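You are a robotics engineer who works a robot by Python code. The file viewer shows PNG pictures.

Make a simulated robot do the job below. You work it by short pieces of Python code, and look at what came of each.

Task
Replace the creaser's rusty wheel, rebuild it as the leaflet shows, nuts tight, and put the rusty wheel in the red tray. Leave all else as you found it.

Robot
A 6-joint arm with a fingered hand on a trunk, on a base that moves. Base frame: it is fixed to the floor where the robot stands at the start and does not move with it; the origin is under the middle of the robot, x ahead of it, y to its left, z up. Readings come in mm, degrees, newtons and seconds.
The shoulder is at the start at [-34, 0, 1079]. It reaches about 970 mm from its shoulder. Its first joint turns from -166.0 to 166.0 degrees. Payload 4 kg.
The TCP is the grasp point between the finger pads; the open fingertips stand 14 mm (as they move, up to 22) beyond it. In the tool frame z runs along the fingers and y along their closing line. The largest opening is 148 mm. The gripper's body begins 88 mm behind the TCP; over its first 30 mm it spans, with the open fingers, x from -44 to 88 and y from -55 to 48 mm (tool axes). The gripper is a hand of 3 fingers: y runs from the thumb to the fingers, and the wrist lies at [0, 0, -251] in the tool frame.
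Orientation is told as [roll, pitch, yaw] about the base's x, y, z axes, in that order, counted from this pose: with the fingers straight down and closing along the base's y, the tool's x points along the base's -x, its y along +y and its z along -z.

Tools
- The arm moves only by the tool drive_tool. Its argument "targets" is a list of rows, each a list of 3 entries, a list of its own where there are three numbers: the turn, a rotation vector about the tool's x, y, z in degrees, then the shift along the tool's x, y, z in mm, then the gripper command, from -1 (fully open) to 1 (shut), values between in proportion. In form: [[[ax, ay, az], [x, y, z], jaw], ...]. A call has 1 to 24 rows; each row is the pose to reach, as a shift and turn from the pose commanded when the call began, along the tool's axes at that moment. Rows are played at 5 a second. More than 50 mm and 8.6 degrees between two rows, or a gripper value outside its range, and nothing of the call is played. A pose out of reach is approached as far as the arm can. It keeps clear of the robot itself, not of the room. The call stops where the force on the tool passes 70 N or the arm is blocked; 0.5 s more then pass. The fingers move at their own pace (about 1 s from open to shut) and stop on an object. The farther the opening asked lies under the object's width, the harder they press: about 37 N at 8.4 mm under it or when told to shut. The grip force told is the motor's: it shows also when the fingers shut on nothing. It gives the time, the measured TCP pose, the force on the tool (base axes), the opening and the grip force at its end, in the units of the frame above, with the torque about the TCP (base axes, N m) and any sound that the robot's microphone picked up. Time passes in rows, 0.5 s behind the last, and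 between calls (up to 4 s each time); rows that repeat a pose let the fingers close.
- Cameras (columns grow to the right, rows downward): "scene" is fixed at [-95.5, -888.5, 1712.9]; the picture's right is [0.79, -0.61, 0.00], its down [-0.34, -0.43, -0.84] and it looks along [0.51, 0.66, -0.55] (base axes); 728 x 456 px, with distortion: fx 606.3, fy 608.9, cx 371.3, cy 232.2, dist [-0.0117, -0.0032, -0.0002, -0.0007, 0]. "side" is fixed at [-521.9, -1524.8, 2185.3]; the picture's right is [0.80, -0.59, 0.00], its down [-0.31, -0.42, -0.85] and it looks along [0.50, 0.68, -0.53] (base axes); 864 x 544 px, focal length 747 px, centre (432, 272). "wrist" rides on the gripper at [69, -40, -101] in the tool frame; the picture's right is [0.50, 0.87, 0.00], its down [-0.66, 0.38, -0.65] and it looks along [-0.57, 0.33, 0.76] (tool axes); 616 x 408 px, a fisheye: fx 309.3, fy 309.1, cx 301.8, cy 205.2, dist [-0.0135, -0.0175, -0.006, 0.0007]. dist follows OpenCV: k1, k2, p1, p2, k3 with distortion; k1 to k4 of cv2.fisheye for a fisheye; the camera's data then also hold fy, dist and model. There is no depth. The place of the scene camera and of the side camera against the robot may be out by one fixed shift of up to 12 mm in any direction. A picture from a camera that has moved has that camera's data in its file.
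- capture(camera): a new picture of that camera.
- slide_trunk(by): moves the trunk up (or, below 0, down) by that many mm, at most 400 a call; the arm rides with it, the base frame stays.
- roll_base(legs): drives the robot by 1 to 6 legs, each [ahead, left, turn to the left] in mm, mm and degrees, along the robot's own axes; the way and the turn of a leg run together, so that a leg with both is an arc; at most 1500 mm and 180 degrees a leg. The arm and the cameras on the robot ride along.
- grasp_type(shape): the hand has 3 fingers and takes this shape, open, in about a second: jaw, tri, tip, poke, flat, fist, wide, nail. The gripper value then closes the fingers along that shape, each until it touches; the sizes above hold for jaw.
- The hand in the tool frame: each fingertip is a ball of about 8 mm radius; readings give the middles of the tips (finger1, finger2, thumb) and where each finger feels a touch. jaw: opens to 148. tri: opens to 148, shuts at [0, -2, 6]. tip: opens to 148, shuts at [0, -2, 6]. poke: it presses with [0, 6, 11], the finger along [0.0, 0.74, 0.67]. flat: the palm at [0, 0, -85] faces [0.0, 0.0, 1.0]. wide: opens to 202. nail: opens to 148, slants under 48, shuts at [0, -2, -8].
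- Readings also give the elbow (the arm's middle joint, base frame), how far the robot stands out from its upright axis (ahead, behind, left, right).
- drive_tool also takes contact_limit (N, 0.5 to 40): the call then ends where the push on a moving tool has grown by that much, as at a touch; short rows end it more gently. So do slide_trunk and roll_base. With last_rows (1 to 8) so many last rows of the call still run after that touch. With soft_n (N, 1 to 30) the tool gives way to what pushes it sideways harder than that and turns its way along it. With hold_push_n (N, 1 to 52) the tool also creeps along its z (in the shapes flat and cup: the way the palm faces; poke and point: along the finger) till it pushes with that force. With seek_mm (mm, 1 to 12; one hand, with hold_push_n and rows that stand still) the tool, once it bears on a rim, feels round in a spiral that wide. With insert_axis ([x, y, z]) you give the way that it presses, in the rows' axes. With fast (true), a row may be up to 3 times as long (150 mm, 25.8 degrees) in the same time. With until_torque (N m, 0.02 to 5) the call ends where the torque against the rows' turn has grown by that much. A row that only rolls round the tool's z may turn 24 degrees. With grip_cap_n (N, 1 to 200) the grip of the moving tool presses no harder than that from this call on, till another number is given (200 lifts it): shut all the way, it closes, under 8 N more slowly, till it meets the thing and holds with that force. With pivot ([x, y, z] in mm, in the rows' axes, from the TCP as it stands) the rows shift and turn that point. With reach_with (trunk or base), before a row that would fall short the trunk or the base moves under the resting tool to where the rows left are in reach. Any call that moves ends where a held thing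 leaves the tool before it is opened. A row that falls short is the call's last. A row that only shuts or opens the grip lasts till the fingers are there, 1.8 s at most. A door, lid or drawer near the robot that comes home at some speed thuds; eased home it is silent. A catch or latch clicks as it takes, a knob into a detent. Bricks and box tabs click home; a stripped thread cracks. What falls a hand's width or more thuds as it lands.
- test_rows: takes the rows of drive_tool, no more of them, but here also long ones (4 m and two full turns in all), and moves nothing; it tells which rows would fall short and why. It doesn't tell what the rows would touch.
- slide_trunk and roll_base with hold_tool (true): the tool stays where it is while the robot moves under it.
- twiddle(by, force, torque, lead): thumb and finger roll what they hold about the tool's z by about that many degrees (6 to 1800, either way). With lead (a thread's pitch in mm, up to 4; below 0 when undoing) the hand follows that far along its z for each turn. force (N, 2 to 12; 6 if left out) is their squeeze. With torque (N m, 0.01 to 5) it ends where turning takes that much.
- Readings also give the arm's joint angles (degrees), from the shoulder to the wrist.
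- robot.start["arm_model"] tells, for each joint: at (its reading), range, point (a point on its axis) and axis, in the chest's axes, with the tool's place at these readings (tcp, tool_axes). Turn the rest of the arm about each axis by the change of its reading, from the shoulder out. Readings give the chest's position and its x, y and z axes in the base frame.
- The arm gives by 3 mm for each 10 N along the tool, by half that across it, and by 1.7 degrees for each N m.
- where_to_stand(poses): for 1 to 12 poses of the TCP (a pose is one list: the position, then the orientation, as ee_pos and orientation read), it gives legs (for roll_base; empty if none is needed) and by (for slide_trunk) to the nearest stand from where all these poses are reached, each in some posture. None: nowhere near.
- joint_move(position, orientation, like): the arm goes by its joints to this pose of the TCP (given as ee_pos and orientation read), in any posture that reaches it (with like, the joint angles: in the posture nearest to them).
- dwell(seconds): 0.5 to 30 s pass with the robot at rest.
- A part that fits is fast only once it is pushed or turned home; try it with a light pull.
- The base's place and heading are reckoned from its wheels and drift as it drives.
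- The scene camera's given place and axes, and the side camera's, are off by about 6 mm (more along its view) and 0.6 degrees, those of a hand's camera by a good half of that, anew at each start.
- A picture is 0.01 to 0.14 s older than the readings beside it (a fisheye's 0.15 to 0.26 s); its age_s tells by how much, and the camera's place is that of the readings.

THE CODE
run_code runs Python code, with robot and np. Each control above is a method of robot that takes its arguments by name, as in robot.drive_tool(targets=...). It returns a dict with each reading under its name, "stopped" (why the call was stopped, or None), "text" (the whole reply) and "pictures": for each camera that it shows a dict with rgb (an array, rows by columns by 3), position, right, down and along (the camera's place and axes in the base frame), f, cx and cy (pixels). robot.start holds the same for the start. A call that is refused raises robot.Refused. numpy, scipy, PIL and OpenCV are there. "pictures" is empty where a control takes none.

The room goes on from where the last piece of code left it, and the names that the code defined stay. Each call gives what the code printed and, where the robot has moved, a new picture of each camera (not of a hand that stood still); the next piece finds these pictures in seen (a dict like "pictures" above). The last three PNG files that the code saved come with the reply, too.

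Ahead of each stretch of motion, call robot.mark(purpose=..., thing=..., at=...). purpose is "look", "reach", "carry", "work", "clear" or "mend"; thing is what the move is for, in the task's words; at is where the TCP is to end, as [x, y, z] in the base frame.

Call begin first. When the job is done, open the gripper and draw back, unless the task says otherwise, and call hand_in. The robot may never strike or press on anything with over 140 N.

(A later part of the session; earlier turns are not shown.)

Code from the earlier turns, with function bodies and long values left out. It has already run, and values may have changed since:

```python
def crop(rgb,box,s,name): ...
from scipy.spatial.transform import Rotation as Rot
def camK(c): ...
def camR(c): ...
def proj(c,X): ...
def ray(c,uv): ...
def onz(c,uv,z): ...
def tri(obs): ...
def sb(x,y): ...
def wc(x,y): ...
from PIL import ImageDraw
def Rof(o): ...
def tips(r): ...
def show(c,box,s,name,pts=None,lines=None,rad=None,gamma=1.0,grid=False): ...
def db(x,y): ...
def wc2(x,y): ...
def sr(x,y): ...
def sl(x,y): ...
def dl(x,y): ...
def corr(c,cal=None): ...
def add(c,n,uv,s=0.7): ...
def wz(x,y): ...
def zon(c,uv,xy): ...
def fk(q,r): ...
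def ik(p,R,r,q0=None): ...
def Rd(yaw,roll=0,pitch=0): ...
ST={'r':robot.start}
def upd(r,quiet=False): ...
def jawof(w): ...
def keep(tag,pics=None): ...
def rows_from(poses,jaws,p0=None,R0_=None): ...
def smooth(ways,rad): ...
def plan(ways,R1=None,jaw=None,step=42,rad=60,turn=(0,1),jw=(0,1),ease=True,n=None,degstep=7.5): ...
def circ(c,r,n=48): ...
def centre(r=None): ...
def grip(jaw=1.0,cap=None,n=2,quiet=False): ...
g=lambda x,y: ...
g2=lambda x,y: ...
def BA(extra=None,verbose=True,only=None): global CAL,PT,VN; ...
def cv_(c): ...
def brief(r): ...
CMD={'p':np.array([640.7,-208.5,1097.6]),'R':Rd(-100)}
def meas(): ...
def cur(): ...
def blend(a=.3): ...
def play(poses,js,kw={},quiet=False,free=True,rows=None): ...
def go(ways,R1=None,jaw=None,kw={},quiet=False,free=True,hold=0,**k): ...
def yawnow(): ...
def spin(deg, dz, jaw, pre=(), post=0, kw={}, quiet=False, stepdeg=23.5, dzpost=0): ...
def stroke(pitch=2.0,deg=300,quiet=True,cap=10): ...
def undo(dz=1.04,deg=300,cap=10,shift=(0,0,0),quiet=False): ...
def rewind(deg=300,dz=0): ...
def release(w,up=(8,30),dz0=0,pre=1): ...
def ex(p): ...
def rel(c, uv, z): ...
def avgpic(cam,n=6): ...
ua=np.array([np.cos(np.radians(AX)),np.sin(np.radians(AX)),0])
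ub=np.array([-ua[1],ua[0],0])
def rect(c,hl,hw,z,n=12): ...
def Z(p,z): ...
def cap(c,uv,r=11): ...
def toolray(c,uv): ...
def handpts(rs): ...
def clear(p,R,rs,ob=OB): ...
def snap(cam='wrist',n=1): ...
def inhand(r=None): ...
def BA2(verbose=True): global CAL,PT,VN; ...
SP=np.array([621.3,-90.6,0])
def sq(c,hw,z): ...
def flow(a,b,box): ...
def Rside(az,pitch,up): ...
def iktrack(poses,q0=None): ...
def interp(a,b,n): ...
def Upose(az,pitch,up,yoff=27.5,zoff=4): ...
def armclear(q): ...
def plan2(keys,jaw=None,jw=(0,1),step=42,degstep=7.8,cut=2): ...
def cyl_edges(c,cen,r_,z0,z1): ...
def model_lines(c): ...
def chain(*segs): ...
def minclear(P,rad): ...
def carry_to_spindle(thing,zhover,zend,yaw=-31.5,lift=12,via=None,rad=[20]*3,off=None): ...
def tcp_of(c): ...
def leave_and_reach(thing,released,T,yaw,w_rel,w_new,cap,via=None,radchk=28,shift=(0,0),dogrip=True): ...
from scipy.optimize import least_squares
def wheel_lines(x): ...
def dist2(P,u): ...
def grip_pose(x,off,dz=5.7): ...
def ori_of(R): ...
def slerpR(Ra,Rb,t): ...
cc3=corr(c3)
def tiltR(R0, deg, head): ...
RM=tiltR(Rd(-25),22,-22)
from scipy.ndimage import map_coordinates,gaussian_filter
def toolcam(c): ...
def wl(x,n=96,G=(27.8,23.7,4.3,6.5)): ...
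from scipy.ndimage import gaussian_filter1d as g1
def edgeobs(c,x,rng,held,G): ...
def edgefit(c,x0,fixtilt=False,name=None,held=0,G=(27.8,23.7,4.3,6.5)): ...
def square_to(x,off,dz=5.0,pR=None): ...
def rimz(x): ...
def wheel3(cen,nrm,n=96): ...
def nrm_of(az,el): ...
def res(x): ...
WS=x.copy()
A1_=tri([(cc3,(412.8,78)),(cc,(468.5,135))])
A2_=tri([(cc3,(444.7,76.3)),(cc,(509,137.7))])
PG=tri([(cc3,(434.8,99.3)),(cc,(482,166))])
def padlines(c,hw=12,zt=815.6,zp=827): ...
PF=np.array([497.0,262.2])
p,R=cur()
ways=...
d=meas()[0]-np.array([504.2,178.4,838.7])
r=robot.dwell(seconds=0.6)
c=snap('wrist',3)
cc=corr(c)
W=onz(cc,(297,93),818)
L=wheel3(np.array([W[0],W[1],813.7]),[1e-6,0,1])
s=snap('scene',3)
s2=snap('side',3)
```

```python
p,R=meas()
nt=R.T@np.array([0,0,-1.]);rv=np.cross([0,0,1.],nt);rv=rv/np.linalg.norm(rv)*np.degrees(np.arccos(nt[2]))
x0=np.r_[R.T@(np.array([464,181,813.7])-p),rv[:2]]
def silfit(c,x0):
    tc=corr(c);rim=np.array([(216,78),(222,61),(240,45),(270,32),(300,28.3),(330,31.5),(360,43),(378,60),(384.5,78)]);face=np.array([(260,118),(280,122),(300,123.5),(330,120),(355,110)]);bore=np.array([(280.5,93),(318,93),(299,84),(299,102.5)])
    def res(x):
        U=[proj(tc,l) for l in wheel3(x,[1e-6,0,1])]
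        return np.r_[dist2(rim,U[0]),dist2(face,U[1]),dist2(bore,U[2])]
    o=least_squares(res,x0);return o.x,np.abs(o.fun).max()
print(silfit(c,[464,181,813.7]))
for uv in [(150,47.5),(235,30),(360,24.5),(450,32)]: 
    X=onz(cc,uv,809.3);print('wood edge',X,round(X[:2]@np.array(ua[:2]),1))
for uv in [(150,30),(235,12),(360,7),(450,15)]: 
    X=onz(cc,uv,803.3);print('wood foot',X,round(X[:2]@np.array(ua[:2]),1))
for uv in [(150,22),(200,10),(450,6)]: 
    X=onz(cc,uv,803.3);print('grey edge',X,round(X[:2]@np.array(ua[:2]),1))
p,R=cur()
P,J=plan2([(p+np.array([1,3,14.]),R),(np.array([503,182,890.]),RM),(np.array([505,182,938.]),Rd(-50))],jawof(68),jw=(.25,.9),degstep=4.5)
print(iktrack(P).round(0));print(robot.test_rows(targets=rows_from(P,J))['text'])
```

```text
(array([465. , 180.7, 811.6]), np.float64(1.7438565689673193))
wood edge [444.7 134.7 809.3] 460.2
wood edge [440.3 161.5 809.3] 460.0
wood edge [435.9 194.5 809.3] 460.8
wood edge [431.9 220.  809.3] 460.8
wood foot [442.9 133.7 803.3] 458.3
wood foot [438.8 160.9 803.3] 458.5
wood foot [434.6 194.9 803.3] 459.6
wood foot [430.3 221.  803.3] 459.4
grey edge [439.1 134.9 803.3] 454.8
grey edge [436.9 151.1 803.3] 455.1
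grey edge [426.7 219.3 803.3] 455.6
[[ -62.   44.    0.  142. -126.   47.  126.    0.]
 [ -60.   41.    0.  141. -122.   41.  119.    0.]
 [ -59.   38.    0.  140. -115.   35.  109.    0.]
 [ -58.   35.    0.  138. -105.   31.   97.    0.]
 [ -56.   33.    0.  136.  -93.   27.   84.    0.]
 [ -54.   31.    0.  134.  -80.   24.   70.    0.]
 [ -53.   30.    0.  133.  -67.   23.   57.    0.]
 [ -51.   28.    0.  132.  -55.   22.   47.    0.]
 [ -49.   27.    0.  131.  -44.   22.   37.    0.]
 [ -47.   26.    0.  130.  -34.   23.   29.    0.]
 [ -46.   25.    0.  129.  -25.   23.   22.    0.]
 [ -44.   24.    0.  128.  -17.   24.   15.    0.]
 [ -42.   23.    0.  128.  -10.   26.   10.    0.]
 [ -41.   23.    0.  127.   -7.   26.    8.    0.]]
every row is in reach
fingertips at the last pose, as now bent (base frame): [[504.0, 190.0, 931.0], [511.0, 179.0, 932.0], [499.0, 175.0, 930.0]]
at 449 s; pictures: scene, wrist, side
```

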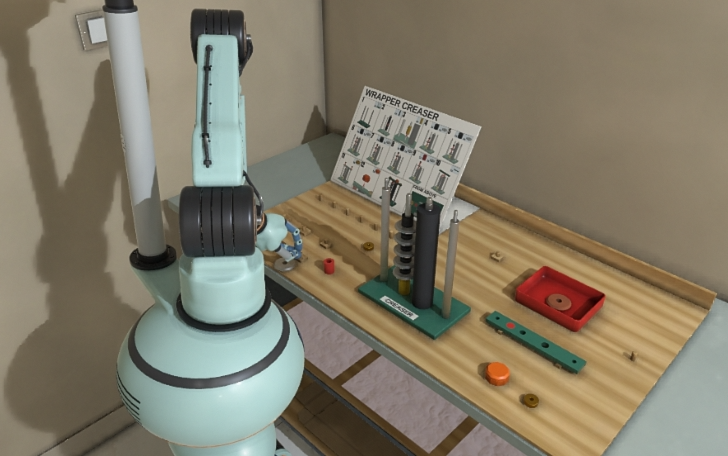

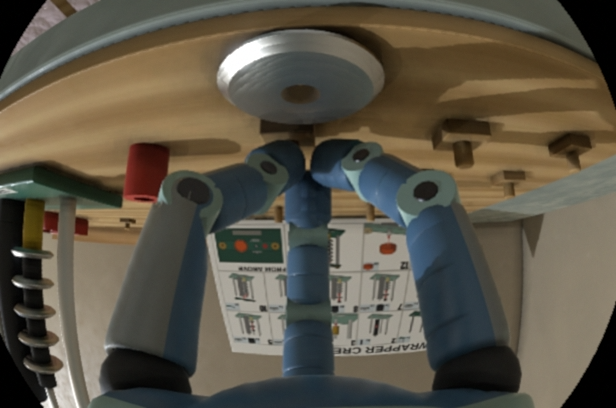

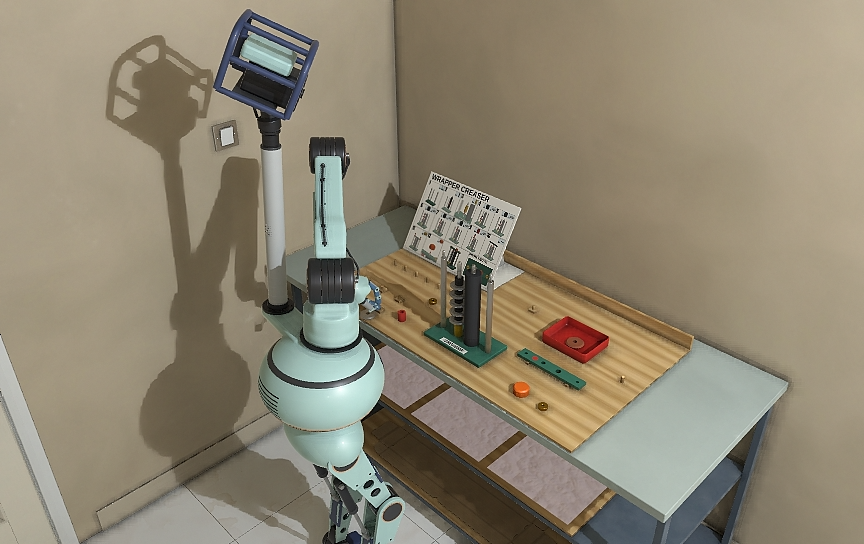

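```python
robot.mark(purpose="mend",thing="wheel",at=[464.5,180.7,824.0])
r=play(P,J)
assert r['stopped'] is None
p,R=cur()
r=robot.slide_trunk(by=-80);upd(r);CMD['p']=p+[0,0,-80]
WF=np.array([464.5,180.7])
P,J=chain(([np.r_[WF+[8,0],852],np.r_[WF,838]],Rd(-81),None,dict(step=10,rad=10,degstep=7)))
P+=[P[-1]]*3;J+=[J[-1]]*3
print(iktrack(P)[-1].round(0));tr=robot.test_rows(targets=rows_from(P,J))['text'];print(tr)
assert 'every row' in tr
r=play(P,J);print(cur()[0],r['joint angles'])
c=snap('wrist',3);cc=corr(c);p,R=meas()
xw=edgefit(c,np.r_[R.T@(np.r_[WF,813.7]-p),0,0],name='a.png');print(xw,p+R@xw[0][:3])
xw2=edgefit(c,np.r_[xw[0][:3],0,0],True);print(xw2,p+R@xw2[0][:3])
```

```text
t 452.0 pos [505.9, 180.3, 938.8] ori [0.2, 0.0, -49.7] F [0.0, 0.3, -0.6] T [0.01, 0.0, -0.02] w 66.3 gf 0.0 stop None {}
   tips [[37.0, 21.2, 5.5], [-36.3, 21.3, 5.7], [0.0, -42.2, 5.9]] touch None
t 453.5 pos [506.4, 182.0, 858.0] ori [0.1, 0.1, -50.0] F [0.6, 1.1, 0.4] T [-0.01, 0.0, 0.01] w 66.4 gf 0.0 stop None {}
   tips [[37.0, 21.2, 5.5], [-36.3, 21.3, 5.7], [0.0, -42.2, 5.9]] touch None
[-43.  21.   0. 130. -17.  23.  50.   0.]
every row is in reach
fingertips at the last pose, as now bent (base frame): [[481.0, 219.0, 831.0], [492.0, 148.0, 831.0], [424.0, 174.0, 831.0]]
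t 455.6 pos [465.5, 180.6, 837.7] ori [0.0, 0.1, -80.9] F [0.02, 0.07, -0.09] T [0.0, -0.02, -0.01] w 66.4 gf 0.0 stop None {}
   tips [[37.0, 21.2, 5.5], [-36.3, 21.3, 5.7], [0.0, -42.2, 5.9]] touch None
[464.8 180.7 837.9] [-43.2, 20.7, 0.0, 129.6, -16.5, 23.5, 49.1]
(array([-0.2, -0.6, 25.5, -2.4,  1.3]), 136, 0.35) [465.  180.4 812.2]
(array([ 0. , -0.8, 24.7,  0. ,  0. ]), 136, 0.39) [464.7 180.6 813. ]
at 456 s; pictures: scene, wrist, side, a.png
```

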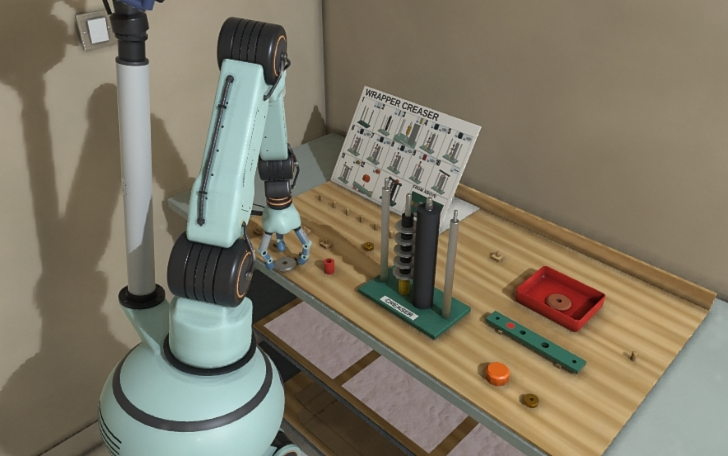

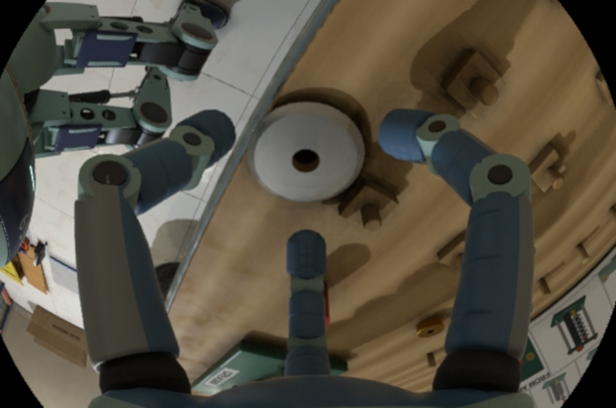

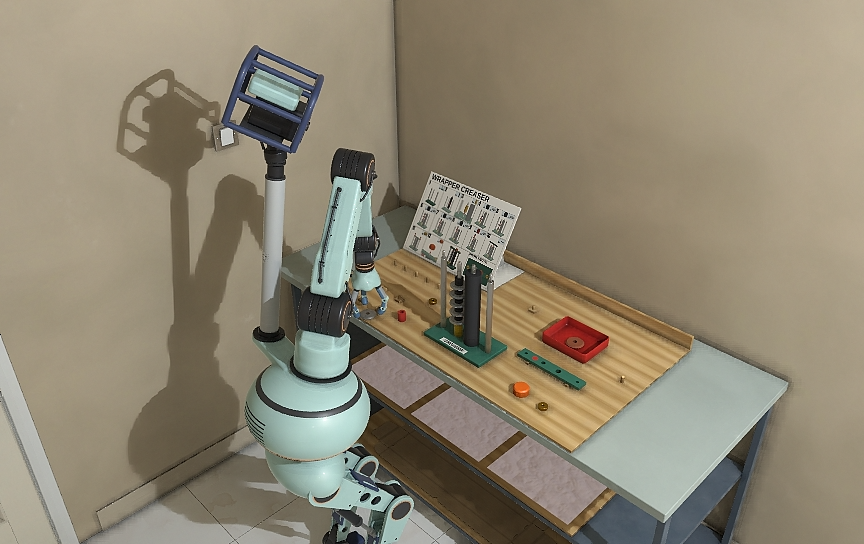

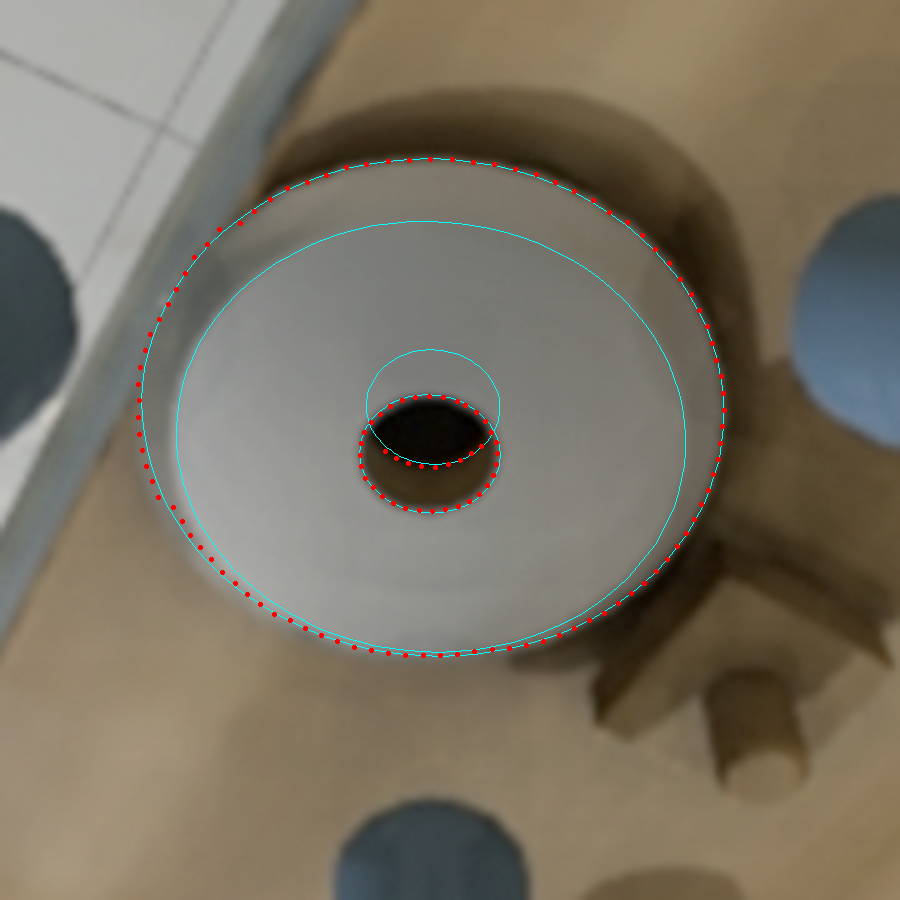

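```python
p,R=cur();q=p+R@np.array([0,-.6,0])
zs=[833,829,826.5,825,824,823,822,821]
r=play([(Z(q,z),R) for z in zs],[ST['jaw']]*len(zs),kw={'contact_limit':3},free=False)
print(cur()[0])
c=snap('wrist',3);p,R=meas()
xw=edgefit(c,np.r_[R.T@(np.r_[WF,813.5]-p),0,0],True,name='a.png');print(xw)
```

```text
t 457.3 pos [465.3, 180.3, 825.4] ori [0.0, 0.0, -80.8] F [0.3, -0.1, 0.3] T [-0.01, 0.02, -0.02] w 67.1 gf 0.1 stop stopped in row 6: the force on the tool changed by as much as was asked; the commanded pose now lies on the row's line, as far along as the tool got {}
   tips [[37.0, 21.2, 5.5], [-36.3, 21.3, 5.7], [0.0, -42.2, 5.9]] touch None
[464.2 180.6 825.4]
(array([ 0.5, -0.5, 11.1,  0. ,  0. ]), 136, 0.37)
at 457 s; pictures: scene, wrist, side, a.png
```

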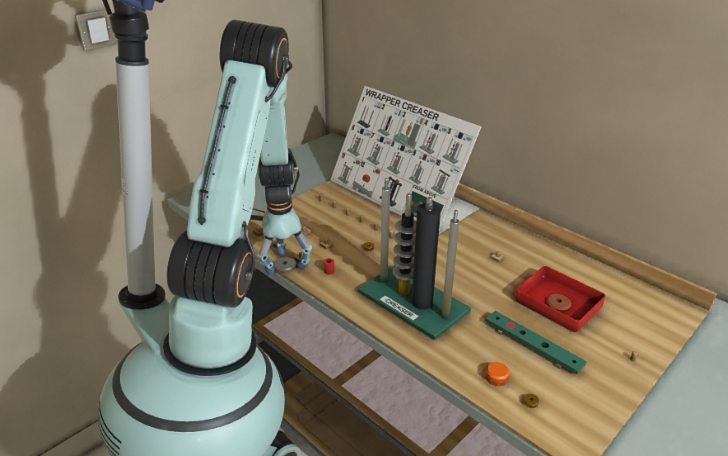

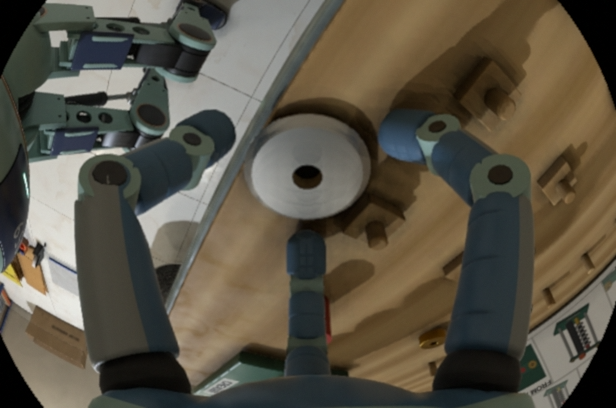

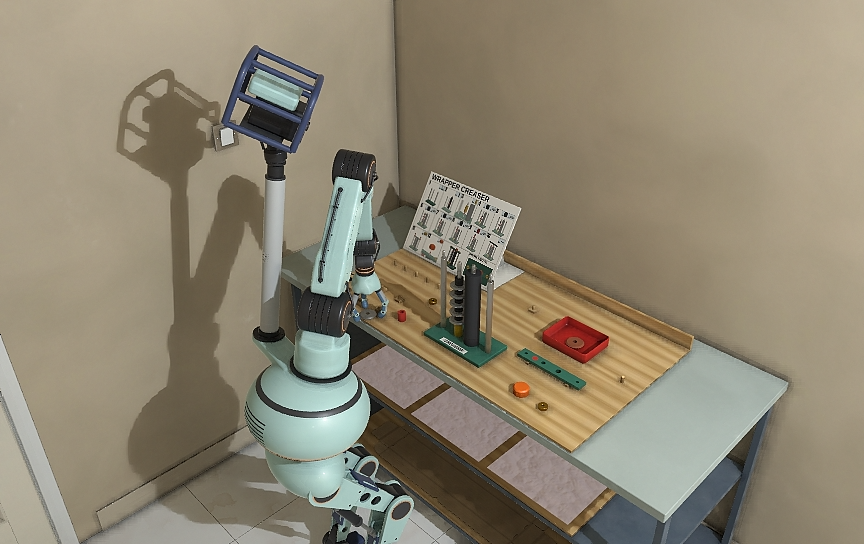

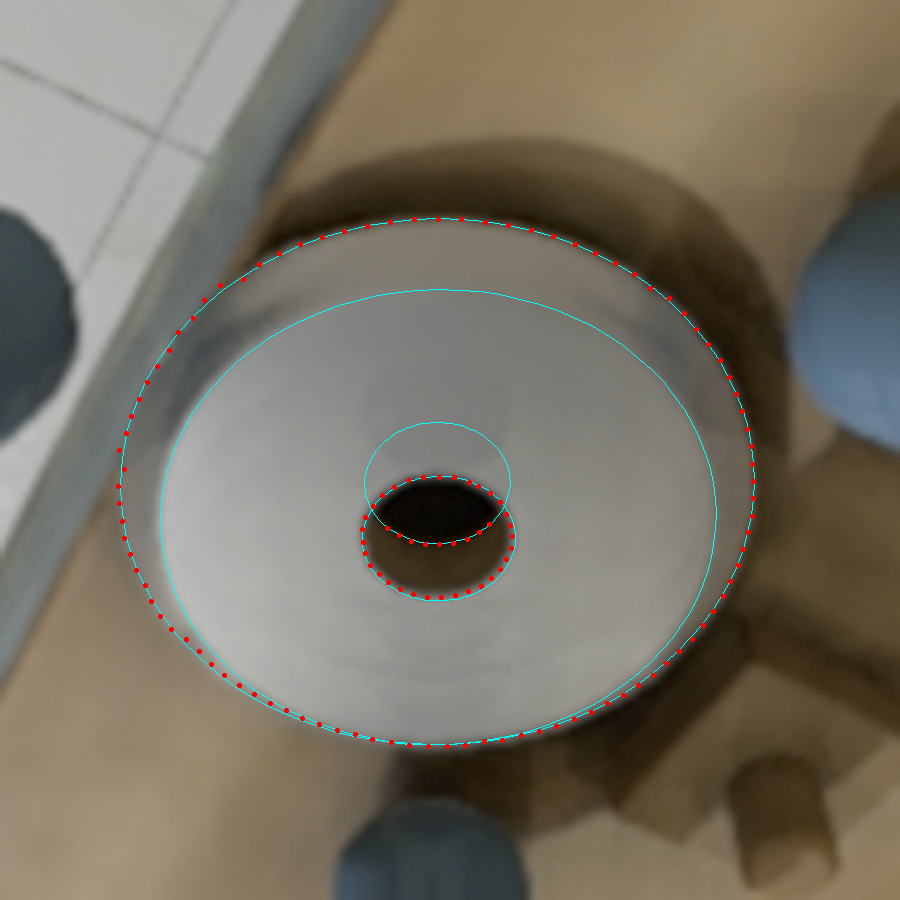

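```python
p,R=cur()
r=robot.drive_tool(targets=[[[0,0,0],[0,0,0],ST['jaw']]]*3+[[[0,0,0],[0,0,0],1.0]]*5,grip_cap_n=5,hold_push_n=3);ST['jaw']=1.0;upd(r);print(r['text'][-400:])
CMD['p']=np.r_[p[:2],meas()[0][2]]
print(centre(),inhand())
c=snap('wrist',3);p,R=meas()
xw=edgefit(c,[0.5,-0.5,10.5,0,0],name='a.png',held=1);print(xw)
```

```text
t 460.1 pos [464.1, 180.7, 824.5] ori [0.0, 0.1, -80.8] F [-0.46, -0.01, 3.31] T [0.03, 0.03, 0.02] w 46.9 gf 4.4 stop None {}
   tips [[26.4, 15.9, 4.8], [-28.1, 16.3, 5.0], [-0.8, -28.1, 5.5]] touch [[22.4, 13.9, 9.1], [-24.9, 14.3, 10.8], [0.2, -23.5, 10.5]]
]
joint angles: [-43.0, 22.6, 0.0, 129.8, -17.7, 21.5, 50.3]
elbow: [371.4, 49.6, 1385.1]
joints allow a turn about the tool's z of: [120.0, -220.0]
trunk travel left (down, up): [-231.0, 86.0]
robot x, y, heading: [223.5, -75.3, 0.4]
stands out: [298.0, 301.0, 369.0, 260.0]
chest position: [161.2, -76.2, 1084.2]
chest axes: [[0.9862, 0.0061, -0.1653], [-0.0062, 1.0, 0.0], [0.1653, 0.001, 0.9862]]
(array([466.6, 180.2, 819.4]), np.float64(30.500578718942414)) [-1.   2.4  5.1]
(array([-0.1,  1.2, 11.3, -0.9,  0.5]), 91, 0.39)
at 460 s; pictures: scene, wrist, side, a.png
```

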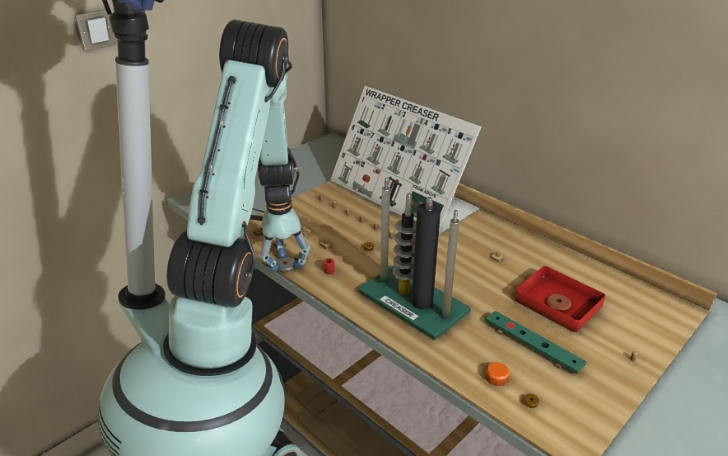

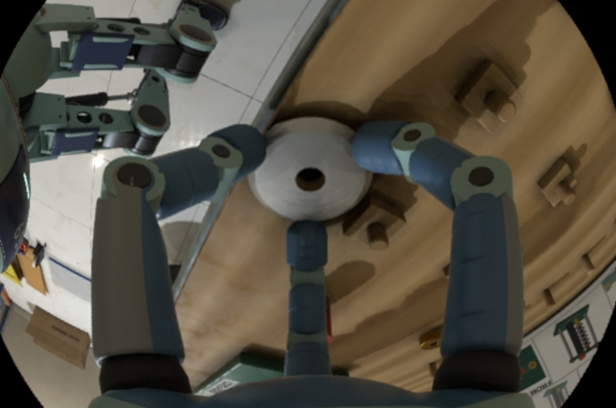

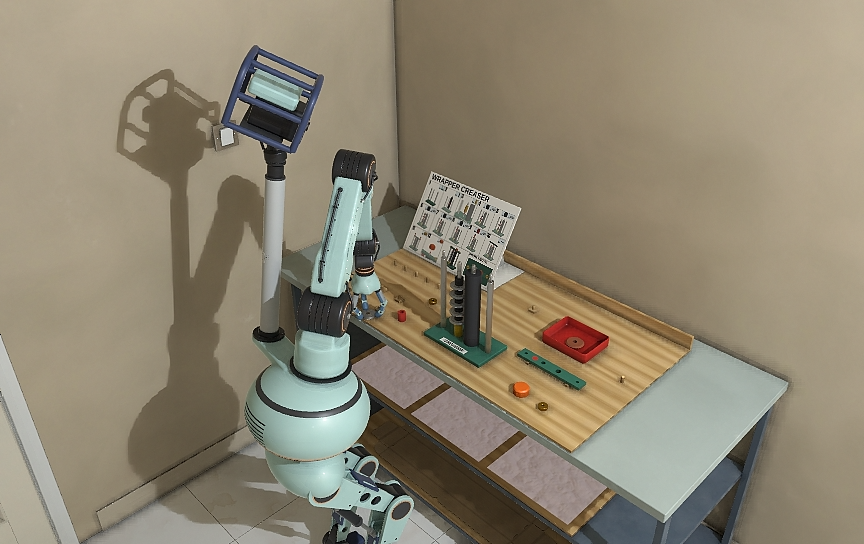

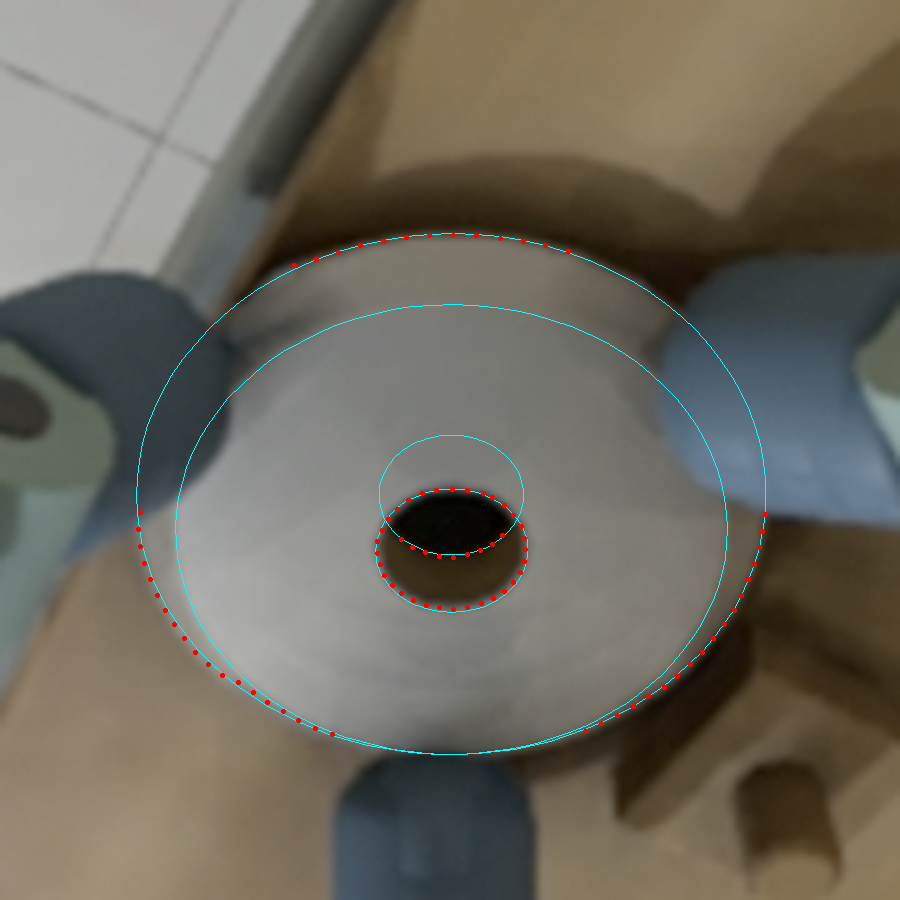

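```python
p,R=cur()
r=play([(p+[0,0,z],R) for z in (1,2,3,4,4,4)],[1.0]*6,free=False);print(r['text'][-200:])
c=snap('wrist',3);p,R=meas()
xw=edgefit(c,[0,1,13,0,0],name='a.png',held=1);print(xw)
```

```text
t 461.4 pos [464.9, 180.1, 827.0] ori [0.0, 0.0, -80.8] F [0.96, 0.83, 1.88] T [-0.05, 0.05, 0.03] w 42.7 gf 5.2 stop None {}
   tips [[23.8, 14.1, 5.0], [-27.0, 16.3, 5.0], [0.2, -22.8, 4.7]] touch [[19.6, 16.0, 13.5], [-27.4, 12.1, 14.3], [1.9, -21.9, 10.8]]
 x, y, heading: [223.5, -75.3, 0.4]
stands out: [298.0, 300.0, 369.0, 260.0]
chest position: [161.5, -76.2, 1084.3]
chest axes: [[0.9862, 0.006, -0.1656], [-0.0061, 1.0, 0.0], [0.1656, 0.001, 0.9862]]
(array([-2. ,  2.3, 16. , -4.3,  1.4]), 89, 0.38)
at 461 s; pictures: scene, wrist, side, a.png
```

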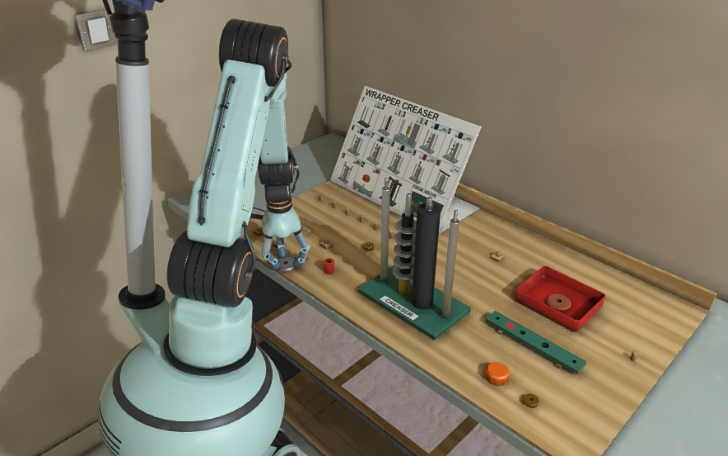

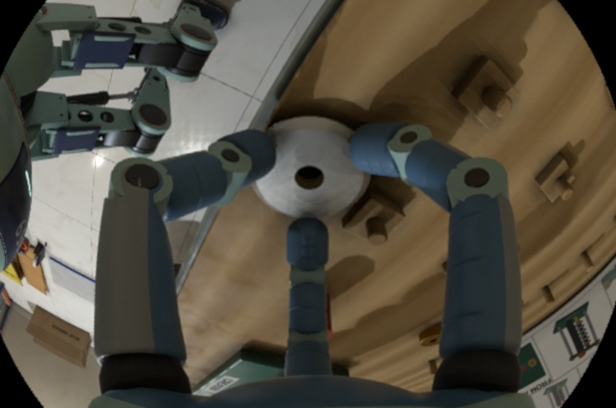

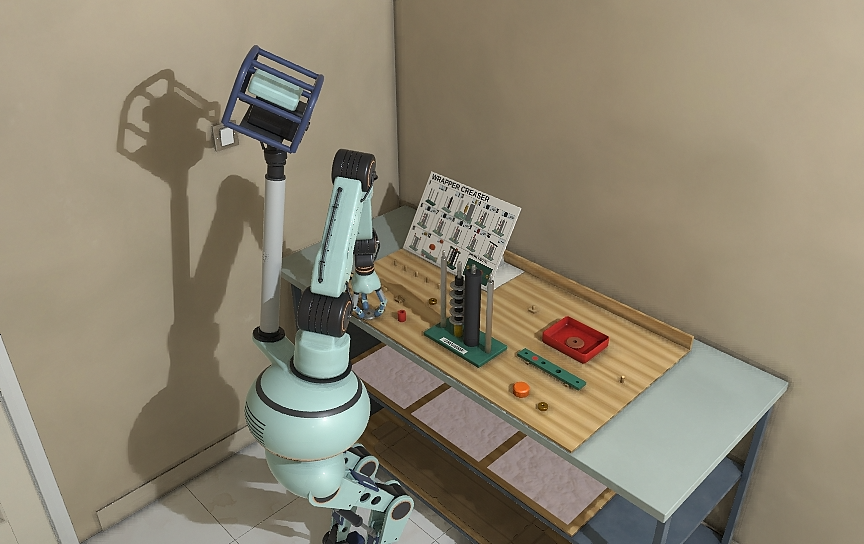

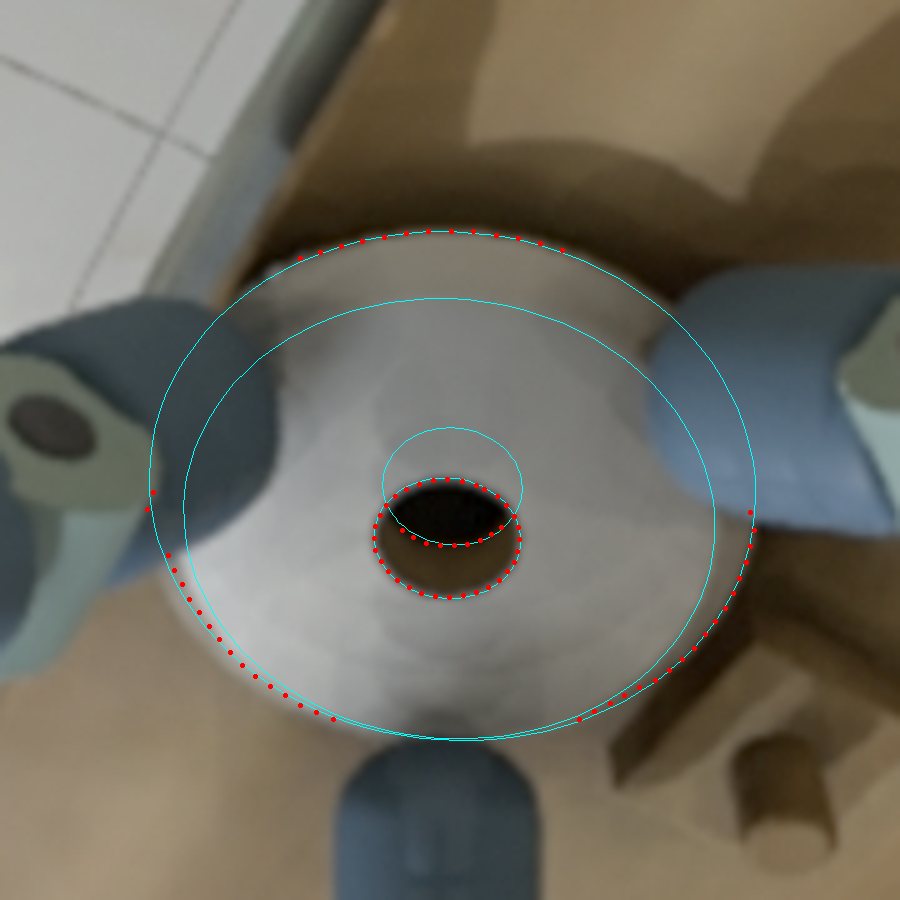

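```python
sc=corr(seen['scene']|{'name':'scene'});sd=corr(seen['side']|{'name':'side'})
C,e=tri([(sc,(192,382)),(sd,(308,408))]);print('chest',C,e,92.5/606*np.linalg.norm(C-sc['position']),62/747*np.linalg.norm(C-sd['position']))
print('left wall foot',[onz(sd,uv,0).round() for uv in [(100,530),(200,462),(245,435)]])
def Rh(head,beta,roll=0):
    h,b=np.radians([head,beta]);tz=np.array([np.cos(b)*np.cos(h),np.cos(b)*np.sin(h),-np.sin(b)])
    f2=np.array([0,0,-1.])+tz*tz[2];f2/=np.linalg.norm(f2);f2=Rot.from_rotvec(tz*roll,degrees=True).apply(f2);side=np.cross(tz,f2)
    return Rot.from_matrix(np.c_[-.8660254*f2-.5*side,.5*f2-.8660254*side,tz]).as_matrix()
UA=np.array(ua[:2]);UB=np.array(ub[:2]);EDGE=460.4
print('wheel now',np.array([466,180])@UA,np.array([466,180])@UB)
for b in (105,160,220):
  for h in (9,0,-10):
    Wc=(EDGE+6)*UA+b*UB;R_=Rh(h,12);T_=np.r_[Wc,813.7]-R_[:,2]*24
    sols=[]
    for q0 in ([-90,50,0,130,90,80,0],[-90,50,0,130,-90,80,0],[-90,50,0,130,90,-80,0],[-90,50,0,130,-90,-80,0]):
        q,e=ik(T_,R_,ST['r'],q0);q=(q+180)%360-180
        if e<1 and not any(np.abs(q-s_).max()<1 for s_ in sols): sols.append(q)
    wr=T_-251*R_[:,2];print(b,h,'wrist',wr.round(),'to chest',round(np.linalg.norm(wr-C)),[s_.round(0).tolist() for s_ in sols])
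for h in (-40,-50,-60):
    R_=Rh(h,3);T_=np.r_[SP[:2],1080]-R_[:,2]*24;sols=[]
    for q0 in ([-40,20,0,130,90,80,0],[-40,20,0,130,-90,80,0],[-40,20,0,130,90,-80,0],[-40,20,0,130,-90,-80,0]):
        q,e=ik(T_,R_,ST['r'],q0);q=(q+180)%360-180
        if e<1 and not any(np.abs(q-s_).max()<1 for s_ in sols): sols.append(q)
    print('spindle',h,[s_.round(0).tolist() for s_ in sols])
```

```text
chest [160.4  57.4 684.4] [array([5.5, 5.7]), array([-4. , -4.3])] 217.43125364984772 189.3904609298511
left wall foot [array([-429.,  622.,    0.]), array([-17., 725.,   0.]), array([188., 759.,   0.])]
wheel now 488.292464202427 105.48208095748521
105 9 wrist [179. 134. 871.] to chest 202 [[-84.0, 68.0, 0.0, 144.0, -104.0, 96.0, -31.0], [-84.0, 68.0, 0.0, 144.0, 76.0, -96.0, 149.0], [-84.0, -170.0, 0.0, -120.0, -82.0, 77.0, -173.0]]
105 0 wrist [175. 176. 871.] to chest 222 [[-85.0, 65.0, 0.0, 138.0, -95.0, 89.0, -37.0], [-85.0, 65.0, 0.0, 138.0, 85.0, -89.0, 143.0]]
105 -10 wrist [180. 223. 871.] to chest 250 [[-85.0, 63.0, 0.0, 132.0, -86.0, 86.0, -44.0], [-85.0, 63.0, 0.0, 132.0, 95.0, -86.0, 136.0]]
160 9 wrist [170. 188. 871.] to chest 228 [[-87.0, 64.0, 0.0, 137.0, -102.0, 92.0, -41.0], [-87.0, 64.0, 0.0, 137.0, 78.0, -92.0, 139.0], [-87.0, -180.0, 0.0, -113.0, -83.0, 80.0, -174.0]]
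160 0 wrist [167. 230. 871.] to chest 254 [[-88.0, 63.0, 0.0, 130.0, -93.0, 88.0, -46.0], [-88.0, 63.0, 0.0, 130.0, 87.0, -88.0, 134.0]]
160 -10 wrist [171. 277. 871.] to chest 288 [[-87.0, 63.0, 0.0, 123.0, -83.0, 87.0, -53.0], [-87.0, 63.0, 0.0, 123.0, 97.0, -87.0, 127.0]]
220 9 wrist [161. 248. 871.] to chest 266 [[-89.0, 63.0, 0.0, 128.0, -100.0, 89.0, -51.0], [-89.0, 63.0, 0.0, 128.0, 80.0, -89.0, 129.0]]
220 0 wrist [158. 290. 871.] to chest 298 [[-89.0, 63.0, 0.0, 121.0, -90.0, 88.0, -56.0], [-89.0, 63.0, 0.0, 121.0, 90.0, -88.0, 124.0]]
220 -10 wrist [162. 336. 871.] to chest 336 [[-89.0, 64.0, 0.0, 113.0, -81.0, 88.0, -62.0], [-89.0, 64.0, 0.0, 113.0, 99.0, -88.0, 118.0]]
spindle -40 [[143.0, -147.0, 0.0, 148.0, 103.0, 86.0, 126.0], [-37.0, 11.0, 0.0, 148.0, -104.0, 89.0, -74.0], [-37.0, 11.0, 0.0, 148.0, 76.0, -89.0, 106.0]]
spindle -50 [[142.0, -145.0, 0.0, 140.0, 91.0, 87.0, 132.0], [-38.0, 15.0, 0.0, 140.0, -93.0, 92.0, -78.0], [-38.0, 15.0, 0.0, 140.0, 87.0, -92.0, 102.0]]
spindle -60 [[-38.0, 19.0, 0.0, 131.0, -84.0, 95.0, -82.0], [-38.0, 19.0, 0.0, 131.0, 96.0, -95.0, 98.0]]
at 461 s; pictures: none, as the robot has not moved
```

```python
p,R=cur();print(p)
W0=p[:2]+(R@np.array([-.5,1.4,0]))[:2];print(W0@UA,W0@UB)
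def UBp(u,b,z): return np.r_[u*UA+b*UB,z]
zc=826.0
T_=UBp(EDGE+10,152,zc)
robot.mark(purpose="mend",thing="wheel",at=T_.round(1).tolist())
j=jawof(53)
P=[(np.r_[W0,p[2]],R),(np.r_[W0,zc],R)];J=[j,j]
sv=CMD['p'].copy();CMD['p']=np.r_[W0,zc];ST['jaw']=j
P2,J2=plan([UBp(EDGE+24,145,zc),T_],None,None,step=6,rad=15)
CMD['p']=sv
P+=P2+[P2[-1]]*2;J+=list(J2)+[j]*2;print(len(P))
r=play(P,J,kw={'contact_limit':5},free=False);print(cur()[0])
c=snap('wrist',3);cc=corr(c);p,R=meas()
xw=edgefit(c,[0,0,12.3,0,0],True,name='a.png',held=1);print(xw)
Wn=p+R@xw[0][:3];print(Wn,Wn[:2]@UA-EDGE,Wn[:2]@UB)
```

```text
[464.2 180.6 828.5]
488.0117792662688 105.83146221994707
15
t 464.7 pos [443.6, 222.2, 825.7] ori [0.1, -0.1, -80.8] F [2.67, -0.4, 3.62] T [-0.07, -0.11, 0.05] w 52.5 gf 0.1 stop None {}
   tips [[30.1, 17.8, 6.1], [-29.3, 18.7, 6.1], [-0.1, -34.6, 5.5]] touch [None, [-26.5, 13.6, 11.1], [-3.3, -31.0, 11.7]]
[441.1 223.2 826. ]
(array([1.7, 0. , 7.4, 0. , 0. ]), 27, 0.56)
[443.4 223.9 818.3] 12.368559874113316 152.34276454691383
at 465 s; pictures: scene, wrist, side, a.png
```

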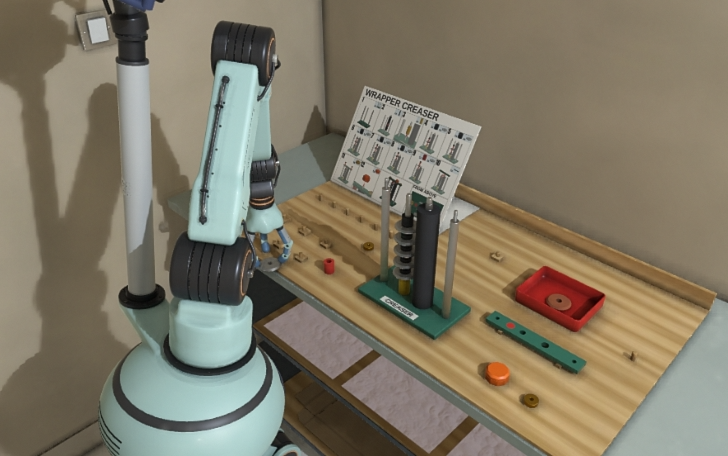

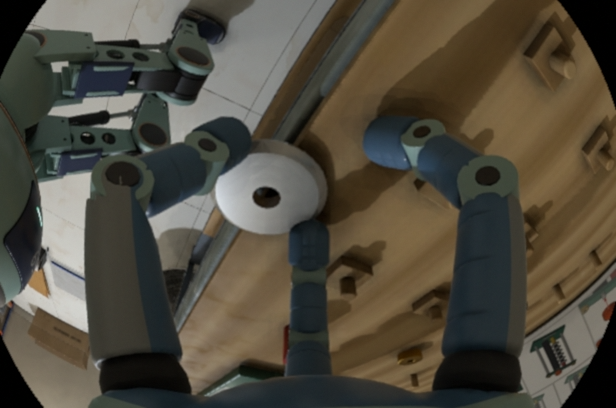

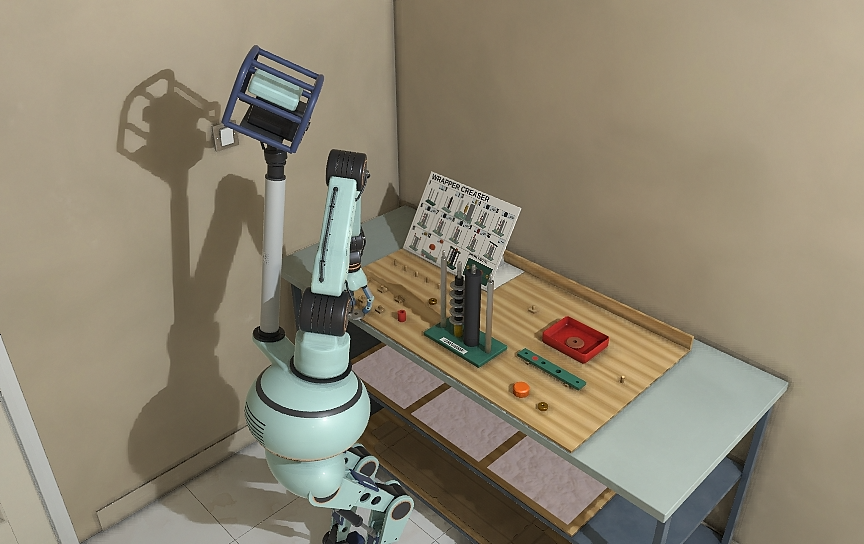

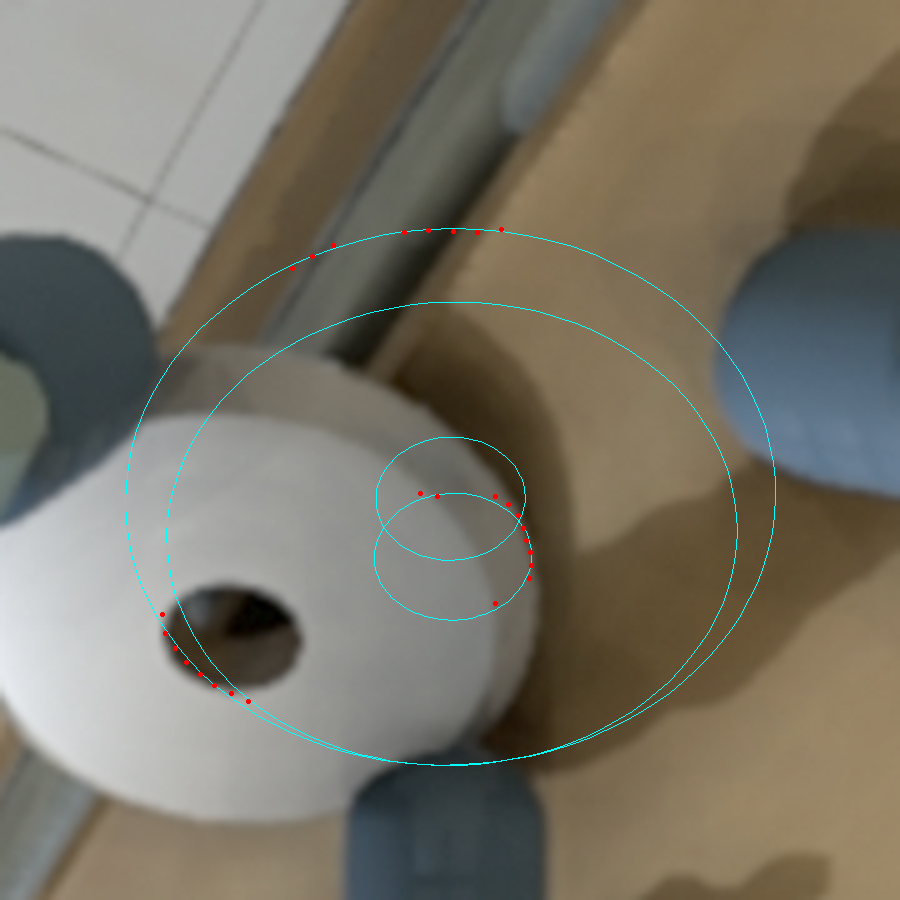

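```python
keep('E1',{'wrist':c})
tc=toolcam(c)
d_=ray(tc,(266,197));X=tc['position']+d_*(8-tc['position'][2])/d_[2];print(X)
def edgefit2(c,x0,name,box,skip,fixtilt=False):
    x=np.array(x0,float);tc=toolcam(c);g=gaussian_filter(c['rgb'].astype(float),(.6,.6,0))
    for rng in (5,3,2,1.5):
        U=[proj(tc,l) for l in wl(x)];obs=[]
        for li in (0,2):
            u=U[li];cen=u.mean(0)
            for i in range(len(u)-1):
                if li==2 and i%3: continue
                t=u[i+1]-u[i-1 if i else -2];nn=np.array([t[1],-t[0]]);nn/=np.linalg.norm(nn)
                if skip(li,u[i]): continue
                ss=np.linspace(-rng,rng,41);pts=u[i]+ss[:,None]*nn
                pr=np.array([map_coordinates(g[...,ch],[pts[:,1],pts[:,0]],order=1) for ch in range(3)])
                gr=np.linalg.norm(g1(pr,.5/(ss[1]-ss[0]),axis=1,order=1,mode='nearest'),axis=0)/(ss[1]-ss[0]);j=gr.argmax()
                if 2<j<38 and gr[j]>3: obs.append((li,i,pts[j],nn,min(gr[j],12)/12))
        def res(y):
            xx=np.r_[y[:3],x0[3:]] if fixtilt else y
            V=[proj(tc,l) for l in wl(xx)];return np.array([w*(V[li][i]-q)@nn for li,i,q,nn,w in obs])
        o=least_squares(res,x[:3] if fixtilt else x,loss='soft_l1',f_scale=.4);x=np.r_[o.x,x0[3:]] if fixtilt else o.x
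    if name:
        im=show(tc,box,5,name,lines=list(wl(x)),gamma=.8);d=ImageDraw.Draw(im)
        for li,i,q,nn,w in obs: u=((q[0]+.5-box[0])*5,(q[1]+.5-box[1])*5);d.ellipse([u[0]-2,u[1]-2,u[0]+2,u[1]+2],fill=(255,0,0))
        im.save(name)
    return x,len(obs),round(float(np.sqrt(np.mean(o.fun**2))),2)
sk=lambda li,u:(u[0]<254 and u[1]<182) or (u[0]>286 and u[1]>216)
xw=edgefit2(c,[X[0],X[1],12.3,0,0],'a.png',(180,100,360,280),sk);print(xw)
xf=edgefit2(c,[X[0],X[1],12.3,0,0],None,(180,100,360,280),sk,True);print(xf)
p,R=meas();pc,Rc=tcp_of(c);pc=pc+[0,0,1.2]
for x in (xw[0],xf[0]):
    Wn=pc+R@x[:3];print(Wn,Wn[:2]@UA-EDGE,Wn[:2]@UB,-R@Rot.from_rotvec([x[3],x[4],0],degrees=True).as_matrix()[:,2])
el=lambda u,z:np.array([UBp(EDGE+u,b,z) for b in np.linspace(40,260,40)])
show(cc,(150,20,400,330),3.4,'b.png',lines=[el(0,809.3),el(-5,803.3)],gamma=.8,grid=True)
t=tips(ST['r']);print('tips u',t[:,:2]@UA-EDGE,'b',t[:,:2]@UB,'z',t[:,2])
for tt in ST['r']['touch'][1:]:
    q=p+R@np.array(tt);print('touch u',q[:2]@UA-EDGE,'b',q[:2]@UB,q[2])
```

```text
[-18.7 -10.9   8. ]
(array([-20.3, -10. ,  14.1,  -2.5,  -0.8]), 98, 0.43)
(array([-19.2, -10.7,  12.3,   0. ,   0. ]), 97, 0.4)
[435.6 201.9 811. ] 1.2979116557525572 131.80278940310583 [-0.  0.  1.]
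[434.8 202.9 812.8] 0.5944372790937678 132.94139865939525 [-0.  0.  1.]
tips u [ 30.   31.2 -22.3] b [180.8 121.4 150.4] z [819.6 819.7 820.1]
touch u 26.05875798289054 b 124.19284526816985 814.6700214438191
touch u -18.648952974525514 b 147.18120277946744 813.9516901268735
at 465 s; pictures: a.png, b.png
```

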